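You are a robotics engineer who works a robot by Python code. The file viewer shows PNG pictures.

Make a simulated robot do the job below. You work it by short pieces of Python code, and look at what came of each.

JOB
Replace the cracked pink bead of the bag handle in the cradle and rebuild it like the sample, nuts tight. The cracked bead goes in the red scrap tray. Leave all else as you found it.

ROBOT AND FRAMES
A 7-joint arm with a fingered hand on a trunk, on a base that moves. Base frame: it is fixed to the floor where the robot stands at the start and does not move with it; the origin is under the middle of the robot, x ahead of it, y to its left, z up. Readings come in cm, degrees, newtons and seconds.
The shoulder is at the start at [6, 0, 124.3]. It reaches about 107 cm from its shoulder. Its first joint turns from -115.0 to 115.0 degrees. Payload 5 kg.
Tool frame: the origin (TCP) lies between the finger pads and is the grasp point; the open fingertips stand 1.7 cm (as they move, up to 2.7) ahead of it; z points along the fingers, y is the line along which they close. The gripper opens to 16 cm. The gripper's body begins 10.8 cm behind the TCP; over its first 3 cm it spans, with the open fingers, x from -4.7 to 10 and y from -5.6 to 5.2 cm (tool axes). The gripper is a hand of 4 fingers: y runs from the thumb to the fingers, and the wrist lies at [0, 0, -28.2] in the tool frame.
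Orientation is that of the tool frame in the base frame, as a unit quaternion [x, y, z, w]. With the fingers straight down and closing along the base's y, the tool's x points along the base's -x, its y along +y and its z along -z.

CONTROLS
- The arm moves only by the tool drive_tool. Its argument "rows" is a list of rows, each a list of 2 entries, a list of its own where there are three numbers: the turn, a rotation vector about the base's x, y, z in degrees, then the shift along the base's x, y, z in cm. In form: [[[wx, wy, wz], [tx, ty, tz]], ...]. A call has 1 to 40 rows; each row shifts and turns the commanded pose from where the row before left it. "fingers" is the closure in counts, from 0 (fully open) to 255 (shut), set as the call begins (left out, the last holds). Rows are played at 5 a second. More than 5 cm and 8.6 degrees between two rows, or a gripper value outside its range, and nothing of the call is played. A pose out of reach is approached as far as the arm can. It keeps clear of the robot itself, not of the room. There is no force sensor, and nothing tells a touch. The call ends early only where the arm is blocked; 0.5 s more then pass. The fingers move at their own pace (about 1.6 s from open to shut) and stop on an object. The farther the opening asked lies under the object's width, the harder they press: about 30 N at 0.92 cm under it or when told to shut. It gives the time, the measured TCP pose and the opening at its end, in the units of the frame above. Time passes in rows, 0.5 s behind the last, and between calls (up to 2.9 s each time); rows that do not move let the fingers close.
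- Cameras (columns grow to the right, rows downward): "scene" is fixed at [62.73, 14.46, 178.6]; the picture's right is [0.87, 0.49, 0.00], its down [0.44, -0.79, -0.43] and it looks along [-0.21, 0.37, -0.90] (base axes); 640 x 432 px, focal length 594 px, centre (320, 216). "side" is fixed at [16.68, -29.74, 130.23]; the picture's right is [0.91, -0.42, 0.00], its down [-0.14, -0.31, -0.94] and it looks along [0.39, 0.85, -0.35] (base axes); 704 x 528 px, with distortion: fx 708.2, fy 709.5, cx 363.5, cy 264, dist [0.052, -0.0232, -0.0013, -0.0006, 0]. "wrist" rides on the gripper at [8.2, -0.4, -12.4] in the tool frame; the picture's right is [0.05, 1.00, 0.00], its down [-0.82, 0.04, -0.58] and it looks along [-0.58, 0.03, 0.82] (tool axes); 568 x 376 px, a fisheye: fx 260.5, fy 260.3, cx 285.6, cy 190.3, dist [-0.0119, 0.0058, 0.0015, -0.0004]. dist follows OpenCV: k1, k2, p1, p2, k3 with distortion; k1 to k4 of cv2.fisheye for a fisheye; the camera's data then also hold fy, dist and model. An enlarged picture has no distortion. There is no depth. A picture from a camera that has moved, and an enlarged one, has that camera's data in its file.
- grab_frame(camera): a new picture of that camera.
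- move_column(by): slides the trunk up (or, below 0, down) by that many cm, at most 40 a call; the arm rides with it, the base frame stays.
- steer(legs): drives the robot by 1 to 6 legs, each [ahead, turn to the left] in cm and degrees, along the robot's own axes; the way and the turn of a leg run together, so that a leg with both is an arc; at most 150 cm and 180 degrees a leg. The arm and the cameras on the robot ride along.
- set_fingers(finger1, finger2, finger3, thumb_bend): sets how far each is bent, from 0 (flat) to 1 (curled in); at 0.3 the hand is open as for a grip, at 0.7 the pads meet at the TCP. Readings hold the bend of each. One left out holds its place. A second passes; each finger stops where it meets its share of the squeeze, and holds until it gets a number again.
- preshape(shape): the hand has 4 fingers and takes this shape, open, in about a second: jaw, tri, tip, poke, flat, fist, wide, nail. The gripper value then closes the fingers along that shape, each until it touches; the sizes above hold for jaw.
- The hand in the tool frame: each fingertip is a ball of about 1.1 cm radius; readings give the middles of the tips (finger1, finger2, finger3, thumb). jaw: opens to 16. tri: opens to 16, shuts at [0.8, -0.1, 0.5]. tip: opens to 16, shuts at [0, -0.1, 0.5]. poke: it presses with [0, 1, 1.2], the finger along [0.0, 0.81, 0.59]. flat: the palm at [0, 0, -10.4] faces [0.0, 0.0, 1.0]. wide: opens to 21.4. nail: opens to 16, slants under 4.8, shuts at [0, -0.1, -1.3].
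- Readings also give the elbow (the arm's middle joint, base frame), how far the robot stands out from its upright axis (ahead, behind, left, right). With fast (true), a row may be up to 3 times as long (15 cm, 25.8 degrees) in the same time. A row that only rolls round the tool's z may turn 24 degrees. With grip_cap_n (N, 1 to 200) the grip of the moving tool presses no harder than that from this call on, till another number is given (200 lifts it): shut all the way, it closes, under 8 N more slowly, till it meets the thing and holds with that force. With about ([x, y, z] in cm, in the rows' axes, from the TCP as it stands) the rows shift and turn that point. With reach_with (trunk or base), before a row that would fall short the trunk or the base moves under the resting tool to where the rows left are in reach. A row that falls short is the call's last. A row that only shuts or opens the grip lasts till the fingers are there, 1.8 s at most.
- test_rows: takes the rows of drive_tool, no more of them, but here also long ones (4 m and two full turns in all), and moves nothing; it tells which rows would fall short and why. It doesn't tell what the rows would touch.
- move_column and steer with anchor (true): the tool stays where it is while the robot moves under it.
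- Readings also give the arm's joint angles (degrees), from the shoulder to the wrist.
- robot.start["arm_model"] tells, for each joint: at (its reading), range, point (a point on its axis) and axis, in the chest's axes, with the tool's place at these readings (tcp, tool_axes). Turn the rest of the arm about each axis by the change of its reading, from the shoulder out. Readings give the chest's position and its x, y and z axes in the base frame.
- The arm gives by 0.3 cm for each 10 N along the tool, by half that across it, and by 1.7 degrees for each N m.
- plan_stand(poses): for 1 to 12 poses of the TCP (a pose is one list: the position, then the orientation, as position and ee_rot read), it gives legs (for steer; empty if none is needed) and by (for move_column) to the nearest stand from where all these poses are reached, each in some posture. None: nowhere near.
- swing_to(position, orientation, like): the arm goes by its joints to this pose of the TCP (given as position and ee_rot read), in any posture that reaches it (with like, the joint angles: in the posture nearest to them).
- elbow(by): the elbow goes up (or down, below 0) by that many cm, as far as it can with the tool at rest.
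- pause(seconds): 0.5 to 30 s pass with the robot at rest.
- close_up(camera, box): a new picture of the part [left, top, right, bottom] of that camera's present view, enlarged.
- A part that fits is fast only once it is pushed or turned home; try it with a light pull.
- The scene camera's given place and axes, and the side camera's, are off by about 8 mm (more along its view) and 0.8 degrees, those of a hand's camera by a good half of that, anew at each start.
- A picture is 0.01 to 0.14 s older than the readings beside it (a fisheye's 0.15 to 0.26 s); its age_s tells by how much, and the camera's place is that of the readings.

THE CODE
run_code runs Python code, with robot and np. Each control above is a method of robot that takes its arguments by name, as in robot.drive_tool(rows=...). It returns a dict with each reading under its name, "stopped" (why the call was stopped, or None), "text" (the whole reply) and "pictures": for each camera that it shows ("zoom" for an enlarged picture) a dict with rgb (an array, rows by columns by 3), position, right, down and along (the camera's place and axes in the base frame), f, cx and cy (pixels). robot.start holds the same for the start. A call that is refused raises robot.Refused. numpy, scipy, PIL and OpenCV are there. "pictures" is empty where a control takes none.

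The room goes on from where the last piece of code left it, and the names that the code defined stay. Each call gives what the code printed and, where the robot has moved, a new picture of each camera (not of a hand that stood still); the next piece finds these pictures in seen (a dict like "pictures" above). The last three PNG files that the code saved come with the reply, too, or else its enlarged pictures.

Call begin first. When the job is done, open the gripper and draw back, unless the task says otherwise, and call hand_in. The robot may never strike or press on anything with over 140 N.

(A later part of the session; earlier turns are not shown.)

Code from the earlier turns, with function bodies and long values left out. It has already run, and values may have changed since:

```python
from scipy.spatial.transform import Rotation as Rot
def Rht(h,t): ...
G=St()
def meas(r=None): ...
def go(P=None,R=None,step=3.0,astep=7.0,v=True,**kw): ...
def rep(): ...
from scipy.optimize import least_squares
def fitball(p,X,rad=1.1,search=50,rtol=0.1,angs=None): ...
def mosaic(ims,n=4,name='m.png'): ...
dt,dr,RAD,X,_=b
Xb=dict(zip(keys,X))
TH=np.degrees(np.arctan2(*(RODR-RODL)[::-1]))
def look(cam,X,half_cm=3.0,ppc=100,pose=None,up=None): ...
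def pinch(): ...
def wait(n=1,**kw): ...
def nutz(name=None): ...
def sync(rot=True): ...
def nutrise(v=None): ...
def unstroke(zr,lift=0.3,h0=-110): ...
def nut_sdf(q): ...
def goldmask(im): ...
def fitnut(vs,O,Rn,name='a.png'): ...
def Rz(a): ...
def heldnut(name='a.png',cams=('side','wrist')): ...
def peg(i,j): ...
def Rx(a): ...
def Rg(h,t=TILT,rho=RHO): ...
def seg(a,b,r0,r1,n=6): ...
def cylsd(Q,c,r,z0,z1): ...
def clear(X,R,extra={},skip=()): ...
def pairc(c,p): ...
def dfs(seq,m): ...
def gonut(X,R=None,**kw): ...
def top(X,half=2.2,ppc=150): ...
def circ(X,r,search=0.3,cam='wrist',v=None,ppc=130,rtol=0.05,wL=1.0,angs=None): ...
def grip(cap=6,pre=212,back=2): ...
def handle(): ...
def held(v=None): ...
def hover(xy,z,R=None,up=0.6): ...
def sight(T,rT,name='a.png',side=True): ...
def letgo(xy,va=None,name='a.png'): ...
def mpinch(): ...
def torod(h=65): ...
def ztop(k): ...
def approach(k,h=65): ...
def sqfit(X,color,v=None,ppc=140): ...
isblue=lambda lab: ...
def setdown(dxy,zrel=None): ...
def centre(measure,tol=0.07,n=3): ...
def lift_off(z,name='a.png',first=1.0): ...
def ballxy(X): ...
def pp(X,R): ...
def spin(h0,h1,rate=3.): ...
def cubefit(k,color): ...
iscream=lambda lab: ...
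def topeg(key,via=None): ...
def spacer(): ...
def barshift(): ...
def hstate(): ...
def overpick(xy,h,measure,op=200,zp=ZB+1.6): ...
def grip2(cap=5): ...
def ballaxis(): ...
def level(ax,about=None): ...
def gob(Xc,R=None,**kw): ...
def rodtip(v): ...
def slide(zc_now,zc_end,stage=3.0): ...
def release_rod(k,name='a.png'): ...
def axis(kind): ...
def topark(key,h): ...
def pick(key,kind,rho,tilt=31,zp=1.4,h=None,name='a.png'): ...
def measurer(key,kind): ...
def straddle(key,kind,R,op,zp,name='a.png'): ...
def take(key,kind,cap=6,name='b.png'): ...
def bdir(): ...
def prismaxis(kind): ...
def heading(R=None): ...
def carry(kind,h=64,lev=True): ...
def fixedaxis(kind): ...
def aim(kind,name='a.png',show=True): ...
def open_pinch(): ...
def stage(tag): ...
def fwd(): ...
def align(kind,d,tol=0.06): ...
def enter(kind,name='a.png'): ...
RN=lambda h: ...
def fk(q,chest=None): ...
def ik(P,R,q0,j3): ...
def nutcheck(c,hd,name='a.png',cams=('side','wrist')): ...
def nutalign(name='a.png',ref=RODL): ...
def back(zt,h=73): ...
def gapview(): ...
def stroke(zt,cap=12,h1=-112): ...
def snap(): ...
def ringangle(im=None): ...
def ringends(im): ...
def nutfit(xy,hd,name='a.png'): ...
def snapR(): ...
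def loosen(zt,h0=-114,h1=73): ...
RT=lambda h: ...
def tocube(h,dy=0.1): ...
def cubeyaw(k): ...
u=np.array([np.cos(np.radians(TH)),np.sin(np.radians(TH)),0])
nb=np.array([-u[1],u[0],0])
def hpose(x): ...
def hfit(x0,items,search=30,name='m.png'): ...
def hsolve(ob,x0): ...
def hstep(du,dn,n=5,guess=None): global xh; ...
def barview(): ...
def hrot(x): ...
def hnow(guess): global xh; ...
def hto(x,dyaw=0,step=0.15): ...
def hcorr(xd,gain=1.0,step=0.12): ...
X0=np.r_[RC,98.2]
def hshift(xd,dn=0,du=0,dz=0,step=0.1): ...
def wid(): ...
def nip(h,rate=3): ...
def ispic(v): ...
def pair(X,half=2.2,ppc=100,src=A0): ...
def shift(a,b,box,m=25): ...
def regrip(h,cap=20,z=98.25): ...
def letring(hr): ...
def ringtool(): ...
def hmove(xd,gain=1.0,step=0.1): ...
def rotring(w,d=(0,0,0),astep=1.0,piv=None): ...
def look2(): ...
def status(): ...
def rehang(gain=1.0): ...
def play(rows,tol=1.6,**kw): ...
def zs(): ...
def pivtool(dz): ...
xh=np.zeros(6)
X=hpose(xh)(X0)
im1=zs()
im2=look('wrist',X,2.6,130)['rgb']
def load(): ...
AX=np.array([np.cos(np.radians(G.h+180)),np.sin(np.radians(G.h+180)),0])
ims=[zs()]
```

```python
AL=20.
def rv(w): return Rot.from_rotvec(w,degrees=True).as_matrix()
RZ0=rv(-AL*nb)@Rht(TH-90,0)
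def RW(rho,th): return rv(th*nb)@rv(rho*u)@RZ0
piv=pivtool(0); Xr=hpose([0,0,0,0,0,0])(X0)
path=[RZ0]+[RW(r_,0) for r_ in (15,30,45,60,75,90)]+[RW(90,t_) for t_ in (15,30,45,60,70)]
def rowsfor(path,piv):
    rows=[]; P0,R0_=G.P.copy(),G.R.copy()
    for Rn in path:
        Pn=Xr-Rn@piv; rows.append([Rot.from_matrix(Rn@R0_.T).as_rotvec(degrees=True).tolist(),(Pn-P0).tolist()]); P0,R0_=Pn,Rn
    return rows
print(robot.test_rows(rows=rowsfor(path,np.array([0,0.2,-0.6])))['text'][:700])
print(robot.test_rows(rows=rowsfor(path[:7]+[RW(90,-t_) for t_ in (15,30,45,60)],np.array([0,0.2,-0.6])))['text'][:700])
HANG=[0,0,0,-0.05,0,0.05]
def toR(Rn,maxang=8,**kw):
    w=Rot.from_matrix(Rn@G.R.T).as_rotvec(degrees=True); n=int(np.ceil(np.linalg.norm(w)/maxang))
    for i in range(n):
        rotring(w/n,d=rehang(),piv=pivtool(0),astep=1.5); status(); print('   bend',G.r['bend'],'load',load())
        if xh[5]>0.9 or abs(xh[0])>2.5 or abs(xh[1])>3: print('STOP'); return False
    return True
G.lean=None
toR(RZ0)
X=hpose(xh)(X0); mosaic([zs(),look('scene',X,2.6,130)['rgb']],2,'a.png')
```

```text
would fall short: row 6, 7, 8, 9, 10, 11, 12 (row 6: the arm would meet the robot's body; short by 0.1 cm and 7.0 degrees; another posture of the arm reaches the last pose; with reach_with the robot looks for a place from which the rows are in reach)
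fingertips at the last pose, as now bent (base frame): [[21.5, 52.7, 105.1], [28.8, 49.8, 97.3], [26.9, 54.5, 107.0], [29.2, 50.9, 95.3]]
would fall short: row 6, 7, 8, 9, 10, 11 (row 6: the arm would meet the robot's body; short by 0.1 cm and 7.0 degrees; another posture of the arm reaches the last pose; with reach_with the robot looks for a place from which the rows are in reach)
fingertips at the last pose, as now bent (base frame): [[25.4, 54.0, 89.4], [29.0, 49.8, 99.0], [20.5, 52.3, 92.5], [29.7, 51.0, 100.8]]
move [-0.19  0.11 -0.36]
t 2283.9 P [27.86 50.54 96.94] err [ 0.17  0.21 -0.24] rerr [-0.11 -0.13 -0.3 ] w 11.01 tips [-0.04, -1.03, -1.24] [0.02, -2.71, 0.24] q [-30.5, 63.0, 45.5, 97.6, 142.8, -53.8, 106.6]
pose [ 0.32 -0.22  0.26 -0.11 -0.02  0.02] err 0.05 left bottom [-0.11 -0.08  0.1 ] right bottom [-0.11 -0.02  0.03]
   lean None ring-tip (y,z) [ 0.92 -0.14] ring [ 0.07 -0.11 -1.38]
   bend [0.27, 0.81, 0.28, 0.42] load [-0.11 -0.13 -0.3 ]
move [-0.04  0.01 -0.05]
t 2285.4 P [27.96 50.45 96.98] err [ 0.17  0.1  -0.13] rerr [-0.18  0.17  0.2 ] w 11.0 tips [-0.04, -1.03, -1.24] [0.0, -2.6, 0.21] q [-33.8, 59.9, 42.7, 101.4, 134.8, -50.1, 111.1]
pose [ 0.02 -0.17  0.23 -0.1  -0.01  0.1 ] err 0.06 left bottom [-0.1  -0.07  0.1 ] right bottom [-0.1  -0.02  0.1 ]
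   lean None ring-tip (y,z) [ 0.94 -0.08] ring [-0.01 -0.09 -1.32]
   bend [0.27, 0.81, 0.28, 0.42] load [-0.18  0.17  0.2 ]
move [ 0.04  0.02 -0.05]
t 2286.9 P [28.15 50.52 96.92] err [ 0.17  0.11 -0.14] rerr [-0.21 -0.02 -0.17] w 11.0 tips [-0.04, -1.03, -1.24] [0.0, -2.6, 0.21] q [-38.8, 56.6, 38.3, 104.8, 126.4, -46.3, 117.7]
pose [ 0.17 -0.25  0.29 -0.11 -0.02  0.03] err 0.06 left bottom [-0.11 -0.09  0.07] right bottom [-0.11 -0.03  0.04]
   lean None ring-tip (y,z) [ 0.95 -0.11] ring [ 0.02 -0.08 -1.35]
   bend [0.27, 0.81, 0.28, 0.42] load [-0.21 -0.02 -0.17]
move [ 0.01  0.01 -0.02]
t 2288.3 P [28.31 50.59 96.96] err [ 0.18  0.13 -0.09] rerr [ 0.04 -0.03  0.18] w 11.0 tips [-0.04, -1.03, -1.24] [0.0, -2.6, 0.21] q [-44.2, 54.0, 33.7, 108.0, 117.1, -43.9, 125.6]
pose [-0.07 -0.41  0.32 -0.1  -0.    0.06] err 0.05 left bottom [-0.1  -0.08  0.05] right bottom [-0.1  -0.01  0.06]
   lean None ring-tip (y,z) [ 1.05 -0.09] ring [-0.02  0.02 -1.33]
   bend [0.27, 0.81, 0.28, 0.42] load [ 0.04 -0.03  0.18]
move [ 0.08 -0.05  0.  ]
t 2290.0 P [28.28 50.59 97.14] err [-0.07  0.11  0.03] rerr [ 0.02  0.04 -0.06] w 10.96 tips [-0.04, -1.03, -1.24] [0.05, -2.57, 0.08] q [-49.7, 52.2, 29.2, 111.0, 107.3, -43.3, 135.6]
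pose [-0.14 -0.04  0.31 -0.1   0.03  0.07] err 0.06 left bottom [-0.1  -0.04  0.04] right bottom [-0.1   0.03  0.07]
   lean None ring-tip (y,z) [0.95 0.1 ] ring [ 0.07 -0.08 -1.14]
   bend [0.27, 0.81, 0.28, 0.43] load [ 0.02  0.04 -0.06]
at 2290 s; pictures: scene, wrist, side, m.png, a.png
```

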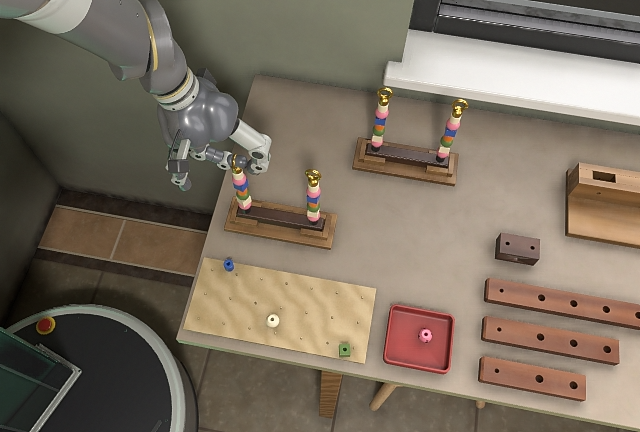

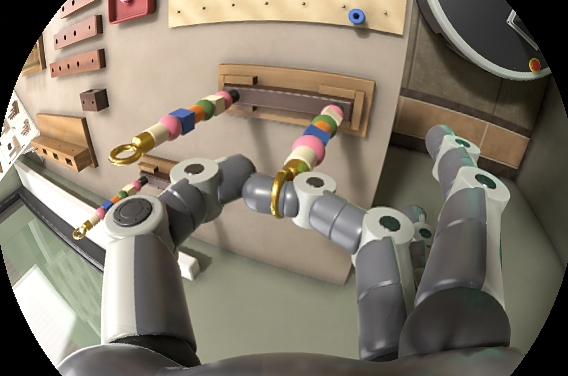

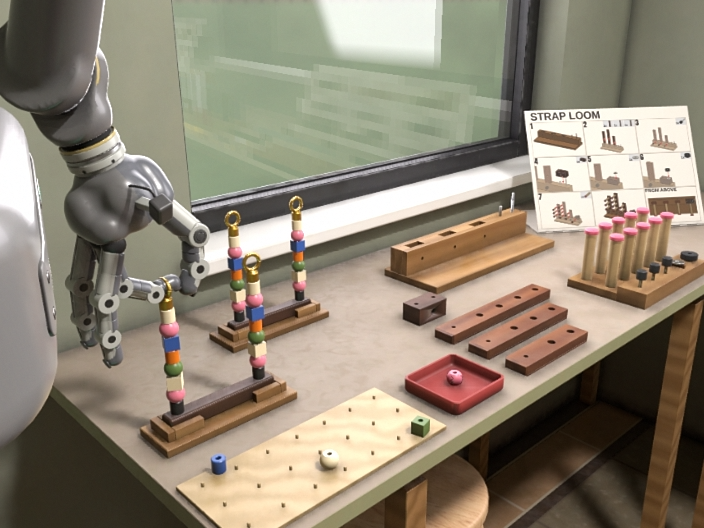

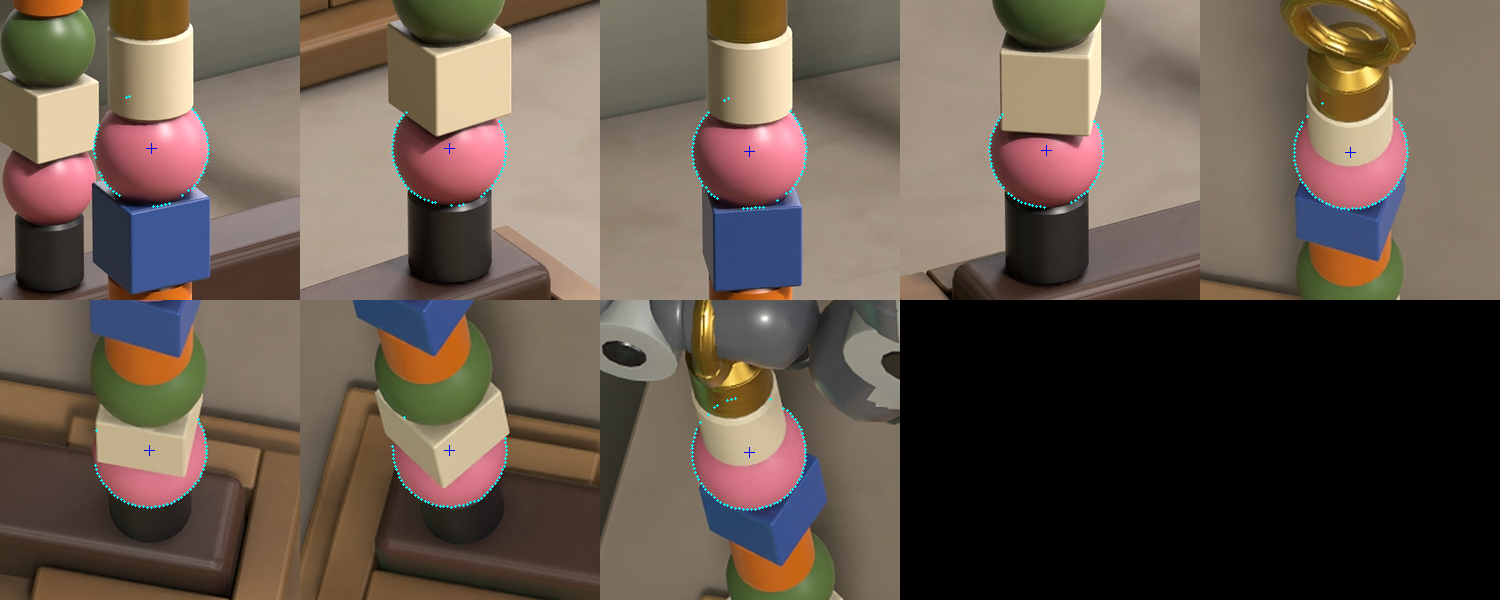

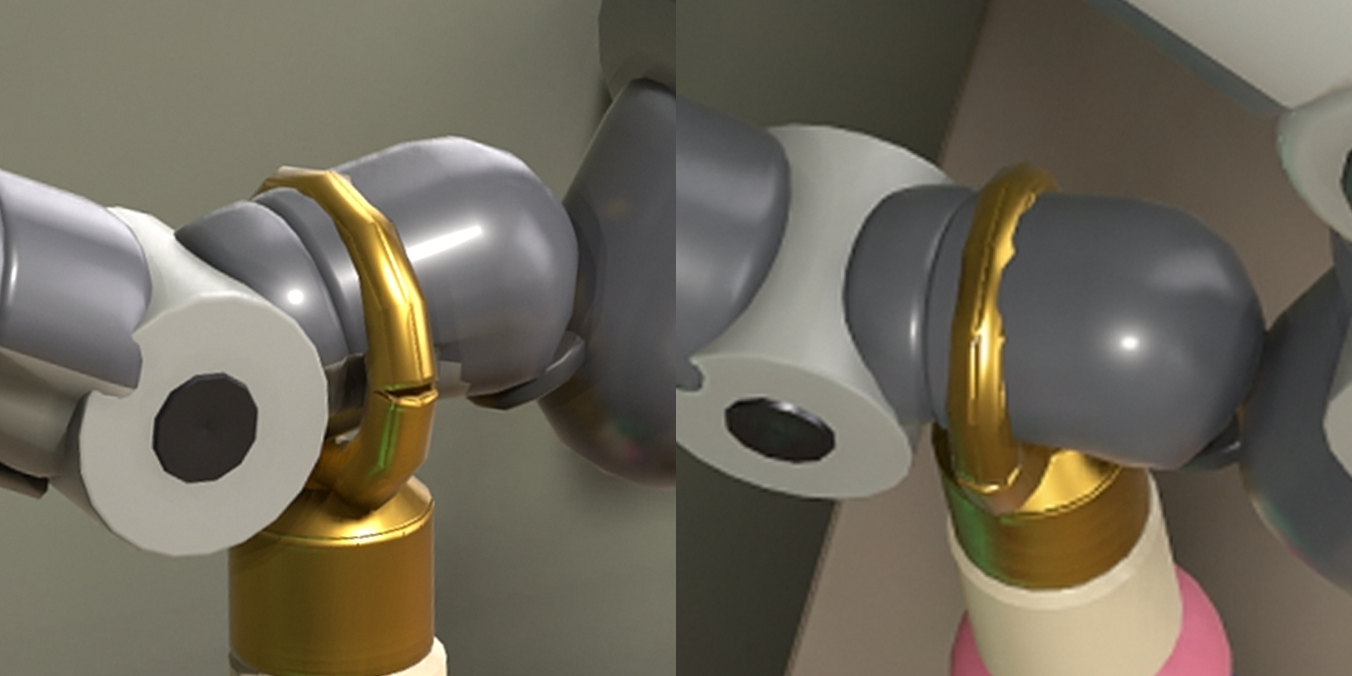

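```python
piv=pivtool(0); print(piv)
for al in (7,0,-8):
  for yaw in (0,12):
    Rb=rv([0,0,yaw]); R0_=rv(-al*nb)@Rht(TH-90,0)
    f=lambda rho,th:Rb@rv(th*nb)@rv(rho*u)@R0_
    for sg in (1,-1):
        path=[f(r_,0) for r_ in (0,15,30,45,60,70,80,90)]+[f(90,sg*t_) for t_ in (15,30,45,60,70)]
        print(al,yaw,sg,robot.test_rows(rows=rowsfor(path,piv))['text'].split('\n')[0][:170])
```

```text
[ 0.07 -0.08 -1.14]
7 0 1 every row is in reach
7 0 -1 every row is in reach
7 12 1 every row is in reach
7 12 -1 every row is in reach
0 0 1 every row is in reach
0 0 -1 every row is in reach
0 12 1 would fall short: row 7, 8, 9, 10, 11, 12, 13 (row 7: the arm would meet the robot's body; short by 0.2 cm and 10.0 degrees; another posture of the arm reaches the last p
0 12 -1 would fall short: row 7, 8, 9, 10, 11, 12, 13 (row 7: the arm would meet the robot's body; short by 0.2 cm and 10.0 degrees; another posture of the arm reaches the last p
-8 0 1 would fall short: row 7, 8, 9, 10, 11, 12, 13 (row 7: the arm would meet the robot's body; short by 0.1 cm and 5.0 degrees; another posture of the arm reaches the last po
-8 0 -1 would fall short: row 7, 8, 9, 10, 11, 12, 13 (row 7: the arm would meet the robot's body; short by 0.1 cm and 5.0 degrees; another posture of the arm reaches the last po
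-8 12 1 would fall short: row 7, 8, 9, 10, 11, 12, 13 (row 7: the arm would meet the robot's body; short by 0.2 cm and 10.0 degrees; another posture of the arm reaches the last p
-8 12 -1 would fall short: row 7, 8, 9, 10, 11, 12, 13 (row 7: the arm would meet the robot's body; short by 0.2 cm and 10.0 degrees; another posture of the arm reaches the last p
at 2290 s; pictures: scene, wrist, side
```

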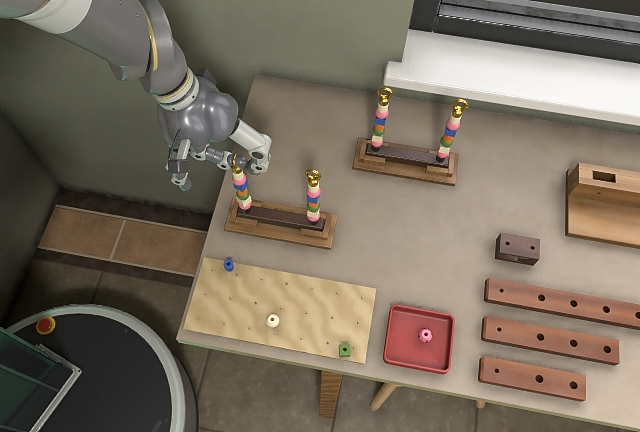

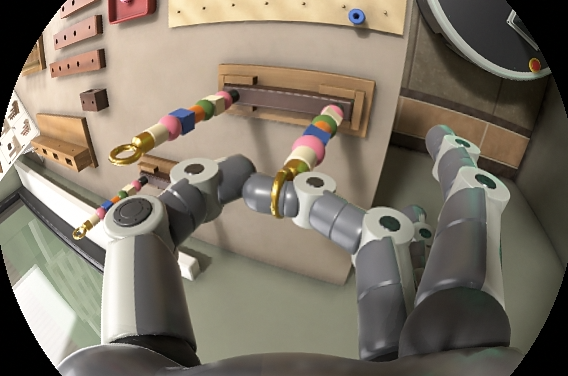

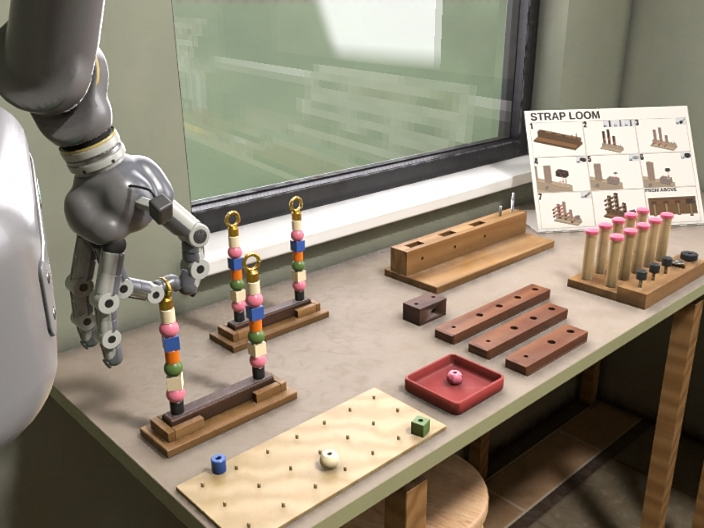

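```python
AL=7.; RZ0=rv(-AL*nb)@Rht(TH-90,0)
G.r=robot.set_fingers(thumb_bend=0.5); rep(); status()
ok=toR(RW(0,0),maxang=7)
if ok: ok=toR(RW(20,0),maxang=10)
if ok: ok=toR(RW(45,0),maxang=13)
X=hpose(xh)(X0); mosaic([zs(),look('scene',X,2.6,130)['rgb']],2,'a.png')
```

```text
t 2291.0 P [28.32 50.61 97.13] err [-0.03  0.13  0.02] rerr [-0.07  0.11 -0.07] w 12.47 tips [-0.04, -1.03, -1.24] [0.01, -4.23, -0.08] q [-49.8, 52.2, 29.2, 111.0, 107.3, -43.4, 135.6]
pose [ 0.19  0.02  0.29 -0.11  0.06 -0.02] err 0.05 left bottom [-0.11 -0.01  0.02] right bottom [-0.11  0.05 -0.02]
   lean None ring-tip (y,z) [0.9  0.13] ring [ 0.06 -0.13 -1.11]
move [-0.    0.02  0.03]
t 2293.0 P [28.31 50.33 97.04] err [ 0.08 -0.13 -0.07] rerr [ 0.19 -0.22  0.14] w 12.46 tips [-0.01, -0.9, -1.23] [-0.04, -4.13, -0.24] q [-44.2, 53.6, 33.4, 108.6, 116.3, -43.3, 123.4]
pose [-0.11  0.36  0.31 -0.1   0.05  0.08] err 0.05 left bottom [-0.1  -0.03  0.05] right bottom [-0.1   0.04  0.07]
   lean None ring-tip (y,z) [ 0.86 -0.01] ring [-0.07 -0.04 -1.24]
   bend [0.27, 0.81, 0.28, 0.44] load [ 0.19 -0.22  0.14]
move [ 0.09  0.15 -0.  ]
t 2294.5 P [28.19 50.57 97.18] err [ 0.06 -0.01  0.09] rerr [ 0.13 -0.3   0.12] w 12.46 tips [0.03, -0.94, -1.2] [-0.04, -4.13, -0.24] q [-38.8, 56.4, 38.4, 104.9, 126.1, -46.6, 112.1]
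pose [ 0.21 -0.2   0.27 -0.1   0.06  0.04] err 0.06 left bottom [-0.1  -0.    0.09] right bottom [-0.1   0.06  0.04]
   lean None ring-tip (y,z) [0.91 0.09] ring [-0.02 -0.03 -1.11]
   bend [0.27, 0.81, 0.28, 0.44] load [ 0.13 -0.3   0.12]
move [-0.01 -0.06 -0.04]
t 2297.0 P [28.19 50.56 97.17] err [ 0.11 -0.14  0.1 ] rerr [-0.3  -0.38 -0.  ] w 12.46 tips [-0.06, -0.86, -1.22] [-0.04, -4.13, -0.24] q [-33.6, 54.7, 38.7, 111.2, 113.2, -32.8, 115.4]
pose [ 0.29  0.28  0.28 -0.11  0.08  0.01] err 0.06 left bottom [-0.11  0.01  0.08] right bottom [-0.11  0.07  0.02]
   lean None ring-tip (y,z) [0.81 0.1 ] ring [-0.07 -0.05 -1.12]
   bend [0.27, 0.81, 0.28, 0.44] load [-0.3  -0.38 -0.  ]
move [-0.03  0.08 -0.03]
t 2298.9 P [28.09 51.   97.19] err [0.13 0.06 0.11] rerr [-0.28 -0.22  0.16] w 12.46 tips [0.07, -1.01, -1.27] [-0.04, -4.13, -0.24] q [-32.0, 52.7, 34.5, 116.4, 88.1, -16.4, 131.1]
pose [ 0.29 -0.19  0.29 -0.11  0.07 -0.04] err 0.05 left bottom [-0.11  0.    0.03] right bottom [-0.11  0.06 -0.03]
   lean None ring-tip (y,z) [1.01 0.14] ring [ 0.05 -0.   -1.13]
   bend [0.27, 0.81, 0.28, 0.44] load [-0.28 -0.22  0.16]
move [-0.03 -0.06  0.02]
t 2301.2 P [27.96 51.27 97.31] err [0.08 0.19 0.09] rerr [-0.22 -0.41  0.07] w 12.46 tips [0.06, -0.84, -1.19] [-0.04, -4.13, -0.24] q [-12.1, 65.5, 49.9, 121.3, 54.1, -23.5, 152.0]
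pose [ 0.19  0.15  0.3  -0.11  0.08  0.04] err 0.05 left bottom [-0.11  0.01  0.09] right bottom [-0.11  0.07  0.05]
   lean None ring-tip (y,z) [ 0.81 -0.08] ring [ 0.18 -0.03 -1.27]
   bend [0.27, 0.81, 0.28, 0.44] load [-0.22 -0.41  0.07]
move [-0.01  0.04 -0.04]
t 2303.9 P [27.97 51.26 97.44] err [ 0.17 -0.03  0.06] rerr [-0.09 -0.48  0.1 ] w 12.46 tips [0.07, -1.0, -1.27] [-0.04, -4.13, -0.24] q [3.1, 82.0, 57.5, 123.4, 37.7, -26.0, 150.3]
pose [-0.21  2.28  0.87 -0.14  0.23  0.16] err 0.33 left bottom [-0.14  0.02  0.1 ] right bottom [-0.14  0.21  0.15]
   lean None ring-tip (y,z) [ 1.08 -0.41] ring [ 0.46  0.08 -1.68]
   bend [0.27, 0.81, 0.28, 0.44] load [-0.09 -0.48  0.1 ]
at 2304 s; pictures: scene, wrist, side, m.png, a.png
```

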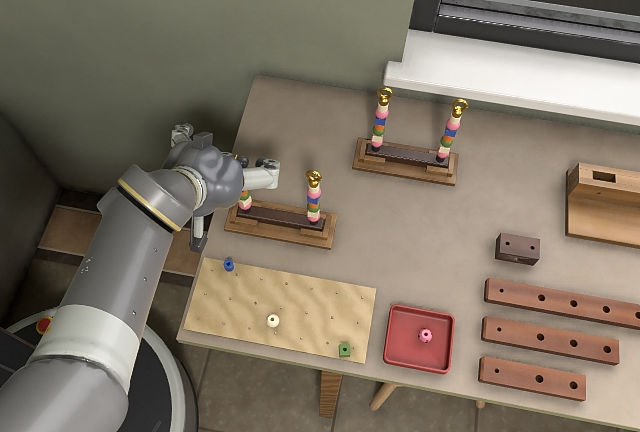

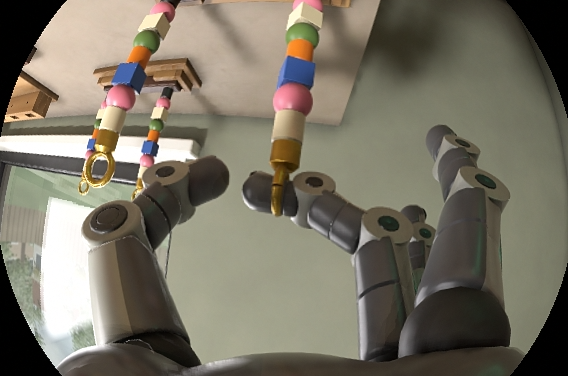

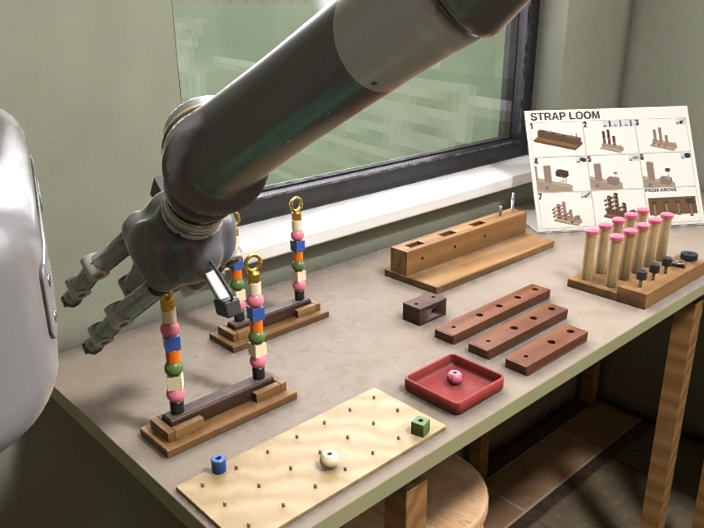

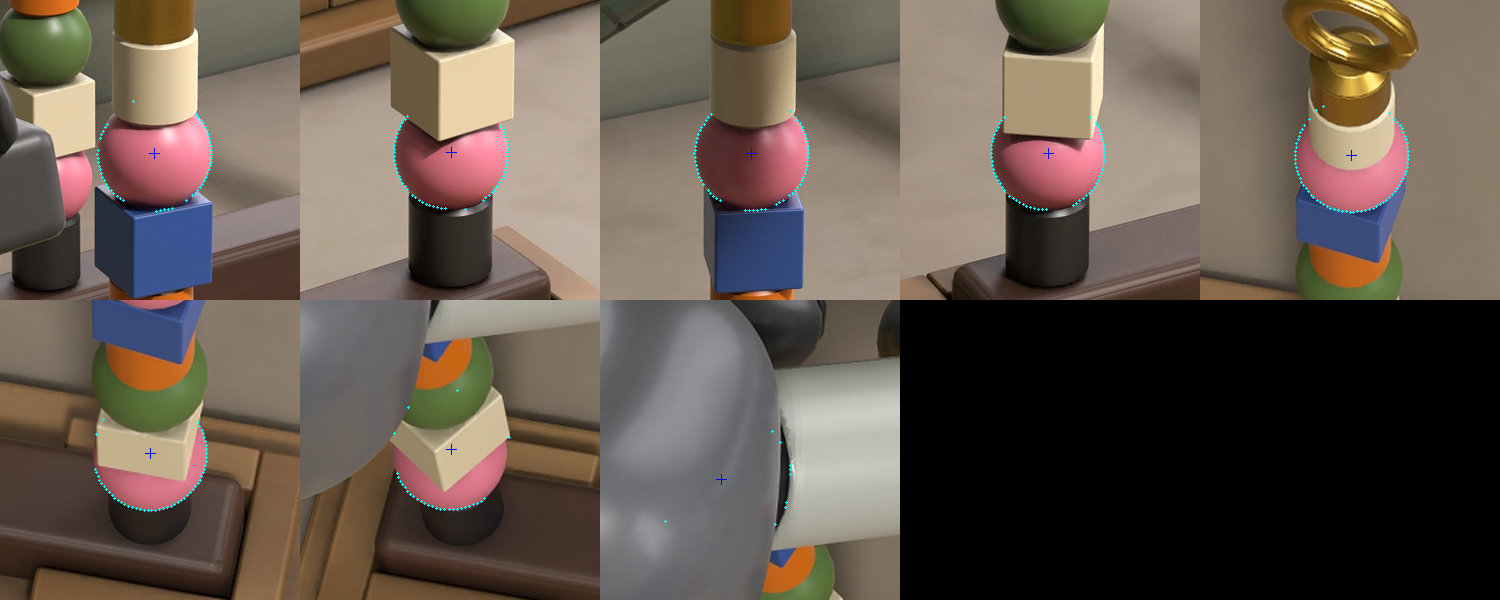

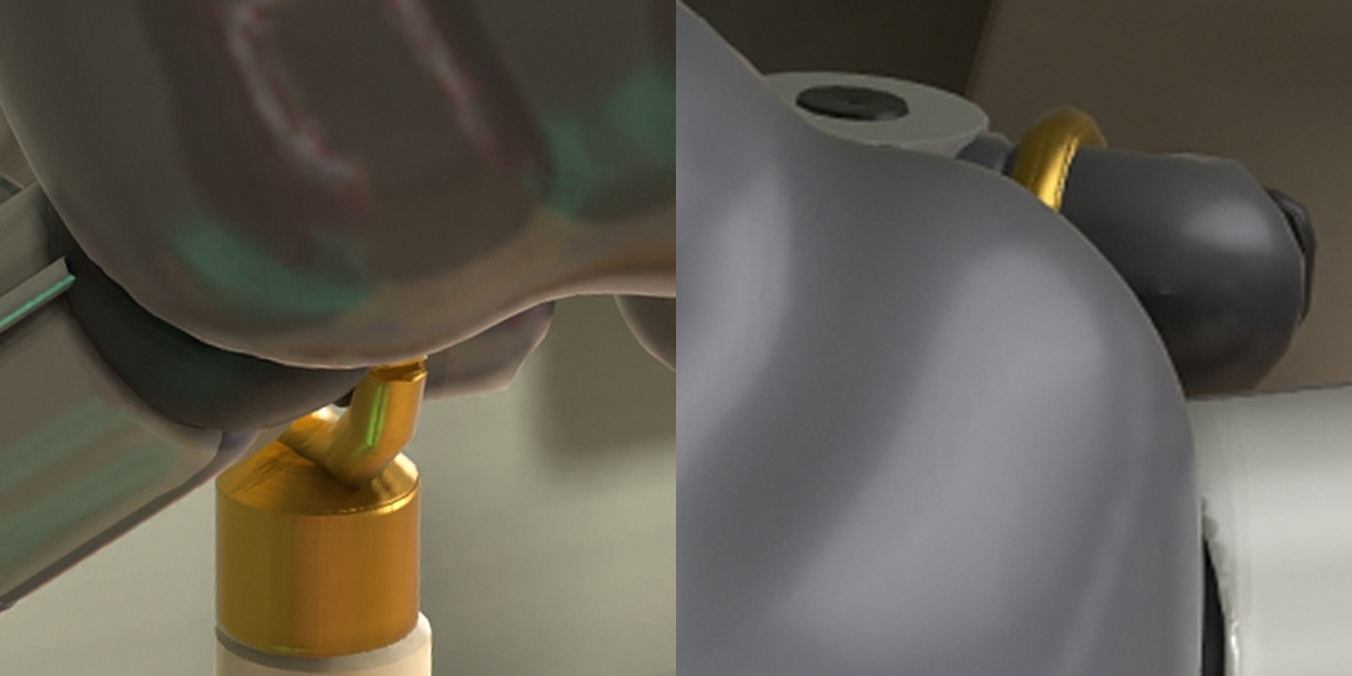

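```python
IT2=[('pinkR','side'),('lowR','side'),('lowL','side'),('pinkR','scene'),('lowR','scene'),('pinkL','wrist'),('greenL','wrist'),('pinkR','wrist'),('greenR','wrist')]
def hsolve(ob,x0):
    def rs_(x,ob):
        T=hpose(x); o=[]
        for k,cam,f in ob:
            e=T(Xb[k])-f['o']; e=e-f['d']*(e@f['d']); o+=list(e)
        return np.array(o)
    ob=[o for o in ob if o[2]['q']>0.36]
    while True:
        s=least_squares(rs_,x0,args=(ob,),loss='soft_l1',f_scale=0.05); e=np.linalg.norm(rs_(s.x,ob).reshape(-1,3),axis=1)
        if e.max()<0.22 or len(ob)<=5: return s.x,e.max()
        j=int(e.argmax()); print('   drop',ob[j][:2],round(e[j],2)); ob=ob[:j]+ob[j+1:]
def hfit(x0,items,search=30,name='m.png'):
    T=hpose(x0); ob=[]; ims=[]
    for k,cam in items:
        try:
            X=T(Xb[k]); v=look(cam,X,3.0,50); f=fitball(v,X,rad=RAD,search=search,rtol=0.06); ob.append((k,cam,f)); ims.append(f['im'])
        except Exception as e_: print('   skip',k,cam)
    mosaic(ims,5,name); return ob
xh=np.array([0.2,0.1,0.3,-0.11,0.07,0.02]); status()
piv=pivtool(0)
for sg in (1,-1):
    path=[RW(r_,0) for r_ in (60,70,80,90)]+[RW(90,sg*t_) for t_ in (15,30,45,60,70)]
    print(sg,robot.test_rows(rows=rowsfor(path,piv))['text'].split('\n')[0][:270])
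print(G.r['text'])
```

```text
pose [ 0.13  0.79  0.36 -0.11  0.12 -0.05] err 0.08 left bottom [-0.11  0.03 -0.02] right bottom [-0.11  0.1  -0.04]
   lean None ring-tip (y,z) [1.   0.03] ring [ 0.19 -0.   -1.24]
1 would fall short: row 3, 4, 5, 6, 7, 8, 9 (row 3: the arm would meet the robot's body; short by 0.2 cm and 9.0 degrees; another posture of the arm reaches the last pose; with reach_with the robot looks for a place from which the rows are in reach)
-1 would fall short: row 3, 4, 5, 6, 7, 8, 9 (row 3: the arm would meet the robot's body; short by 0.2 cm and 9.0 degrees; another posture of the arm reaches the last pose; with reach_with the robot looks for a place from which the rows are in reach)
t: 2303.9
position: [27.97, 51.26, 97.44]
ee_rot: [0.737, -0.555, -0.274, -0.27]
gripper_width: 12.46
shape: fingers
bend: [0.27, 0.81, 0.28, 0.44]
fingertips: [[2.98, 9.45, 0.42], [0.07, -1.0, -1.27], [-2.98, 9.39, 0.4], [-0.04, -4.13, -0.24]]
joint angles: [3.1, 82.0, 57.5, 123.4, 37.7, -26.0, 150.3]
elbow: [44.63, 1.49, 138.38]
joints allow a turn about the tool's z of: [50.0, -360.0]
trunk travel left (down, up): [-96.2, 2.8]
robot x, y, heading: [-0.07, -0.08, 0.1]
stands out: [52.2, 30.2, 54.3, 34.5]
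chest position: [-0.05, 0.02, 135.17]
chest axes: [[1.0, 0.0, 0.0], [0.0, 1.0, -0.0001], [0.0, 0.0001, 1.0]]
at 2304 s; pictures: scene, wrist, side, m.png
```

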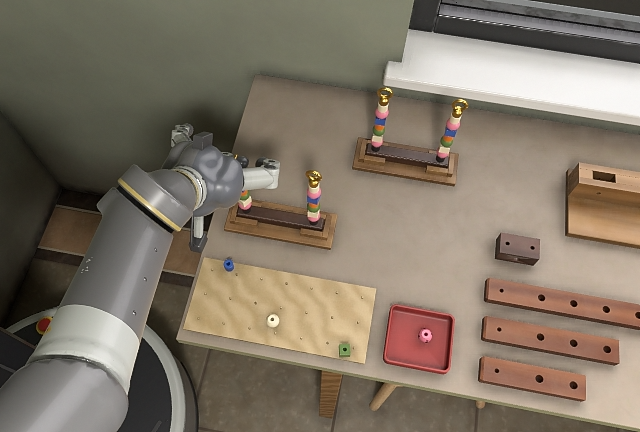

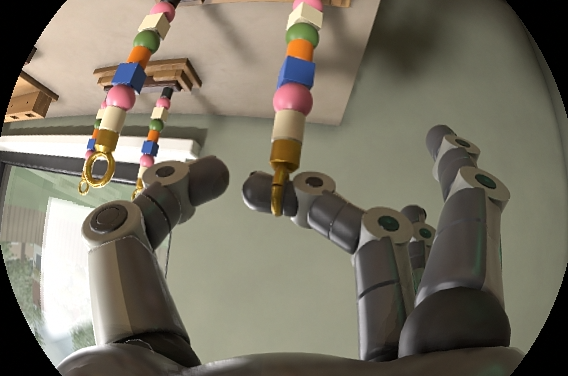

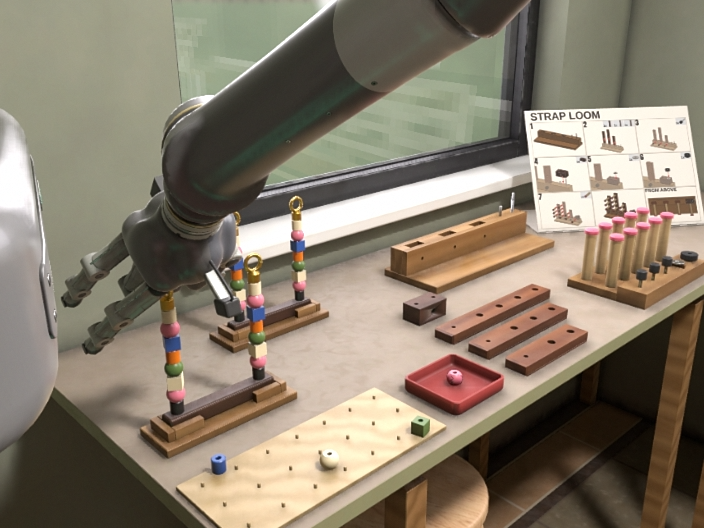

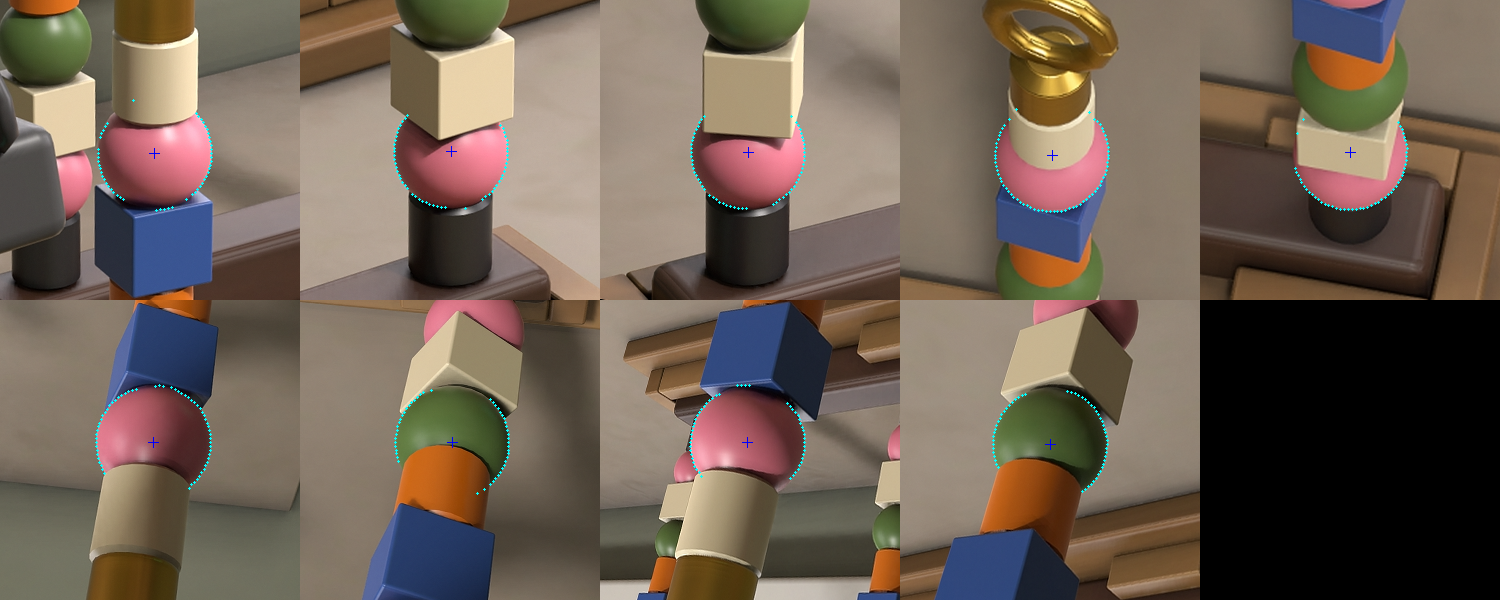

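```python
for yaw in (0,-8,8):
  for rho in (62,68,74,80,88):
    Rb=rv([0,0,yaw])
    path=[Rb@RW(r_,0) for r_ in np.linspace(45,rho,8)[1:]]+[Rb@RW(rho,t_) for t_ in range(7,71,7)]
    print(yaw,rho,robot.test_rows(rows=rowsfor(path,piv))['text'].split('\n')[0][:150])
```

```text
0 62 every row is in reach
0 68 every row is in reach
0 74 every row is in reach
0 80 would fall short: row 6, 7 (row 6: the arm would meet the robot's body; short by 0.1 cm and 4.0 degrees; another posture of the arm reaches the last p
0 88 would fall short: row 5, 6, 7 (row 5: the arm would meet the robot's body; short by 0.1 cm and 5.0 degrees; another posture of the arm reaches the las
-8 62 every row is in reach
-8 68 every row is in reach
-8 74 would fall short: row 7, 8, 9, 10, 11 (row 7: the arm would meet the robot's body; short by 0.1 cm and 4.0 degrees; another posture of the arm reaches
-8 80 would fall short: row 6, 7, 8, 9, 10, 11, 12, 13, 14, 15, 16, 17 (row 6: the arm would meet the robot's body; short by 0.1 cm and 5.0 degrees; another
-8 88 would fall short: row 5, 6, 7, 8, 9, 10, 11, 12, 13, 14, 15, 16, 17 (row 5: the arm would meet the robot's body; short by 0.1 cm and 6.0 degrees; anot
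8 62 every row is in reach
8 68 every row is in reach
8 74 every row is in reach
8 80 every row is in reach
8 88 every row is in reach
at 2304 s; pictures: scene, wrist, side
```

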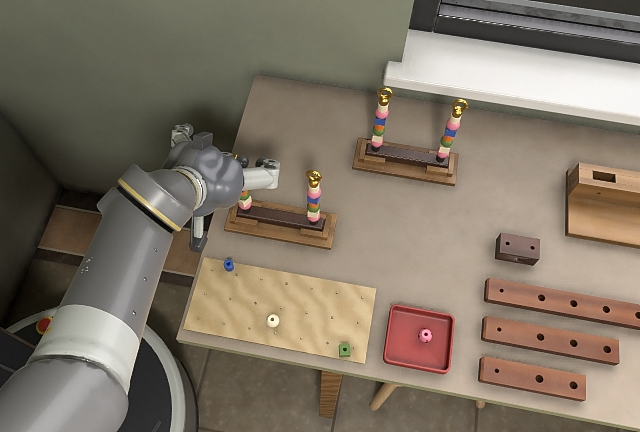

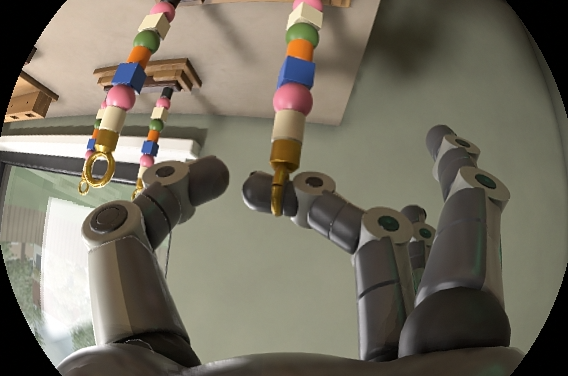

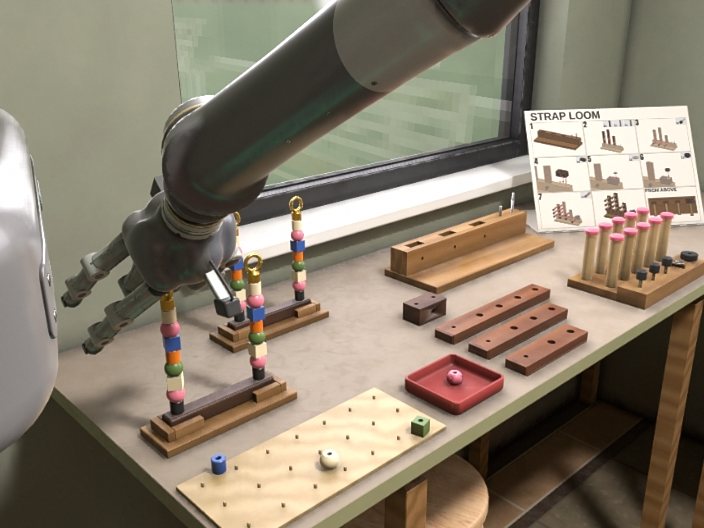

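```python
def RV(rho,th,yaw=8): return rv(th*nb)@rv([0,0,yaw])@RW(rho,0)
def reach(Rn):
    w=Rot.from_matrix(Rn@G.R.T).as_rotvec(degrees=True); n=max(1,int(np.ceil(np.linalg.norm(w)/2)))
    t=robot.test_rows(rows=rowsfor([rv(w*i/n)@G.R for i in range(1,n+1)],pivtool(0)))['text'].split('\n')[0]
    if not t.startswith('every'): print(t[:200]); return False
    return True
G.rho=45
for rho,yaw in ((53,4),(62,8),(71,8),(80,8)):
    Rn=RV(rho,0,yaw)
    if not reach(Rn) or not toR(Rn,maxang=12): break
    G.rho=rho
X=hpose(xh)(X0); mosaic([look('wrist',X,2.6,130)['rgb'],look('scene',X,2.6,130)['rgb']],2,'a.png')
```

```text
move [0.01 0.23 0.07]
t 2305.6 P [27.66 51.74 97.62] err [0.03 0.15 0.02] rerr [-0.12 -0.26 -0.06] w 12.46 tips [0.01, -1.02, -1.22] [-0.04, -4.13, -0.24] q [8.6, 88.4, 57.6, 121.4, 29.0, -16.2, 143.7]
pose [ 0.08 -0.53  0.29 -0.12  0.11 -0.07] err 0.14 left bottom [-0.12  0.04 -0.06] right bottom [-0.12  0.1  -0.07]
   lean None ring-tip (y,z) [0.99 0.01] ring [ 0.25 -0.03 -1.21]
   bend [0.27, 0.81, 0.28, 0.44] load [-0.12 -0.26 -0.06]
move [ 0.05 -0.21  0.11]
t 2307.4 P [27.61 51.55 97.73] err [-0.03  0.11 -0.15] rerr [ 0.08 -0.32 -0.17] w 12.46 tips [0.0, -1.04, -1.26] [-0.04, -4.13, -0.24] q [13.8, 95.0, 56.9, 117.6, 20.9, -2.9, 135.9]
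pose [ 0.06  0.47  0.26 -0.08  0.12  0.03] err 0.05 left bottom [-0.08  0.06  0.05] right bottom [-0.08  0.11  0.03]
   lean None ring-tip (y,z) [ 0.95 -0.09] ring [ 0.14 -0.09 -1.35]
   bend [0.27, 0.81, 0.28, 0.44] load [ 0.08 -0.32 -0.17]
move [0.01 0.1  0.  ]
t 2309.1 P [27.66 51.58 97.89] err [ 0.07 -0.01 -0.2 ] rerr [-0.34 -0.01 -0.29] w 12.46 tips [0.0, -1.04, -1.26] [-0.04, -4.13, -0.24] q [18.9, 103.6, 57.1, 114.4, 15.8, 5.6, 129.9]
pose [ 0.14 -0.12  0.08 -0.12  0.14 -0.06] err 0.12 left bottom [-0.12  0.12 -0.03] right bottom [-0.12  0.14 -0.06]
   lean None ring-tip (y,z) [1.03 0.21] ring [ 0.07 -0.01 -1.05]
   bend [0.27, 0.81, 0.28, 0.44] load [-0.34 -0.01 -0.29]
move [ 0.03 -0.16  0.08]
t 2310.7 P [27.65 51.48 98.2 ] err [-0.    0.   -0.13] rerr [-0.   -0.34 -0.2 ] w 12.46 tips [0.0, -1.04, -1.26] [-0.04, -4.13, -0.24] q [23.1, 111.4, 56.7, 110.3, 11.1, 15.9, 123.2]
pose [ 0.3   0.8   0.03 -0.11  0.14 -0.11] err 0.07 left bottom [-0.11  0.13 -0.04] right bottom [-0.11  0.14 -0.1 ]
   lean None ring-tip (y,z) [0.93 0.07] ring [ 0.25 -0.11 -1.19]
   bend [0.27, 0.81, 0.28, 0.44] load [-0.   -0.34 -0.2 ]
at 2311 s; pictures: scene, wrist, side, m.png, a.png
```

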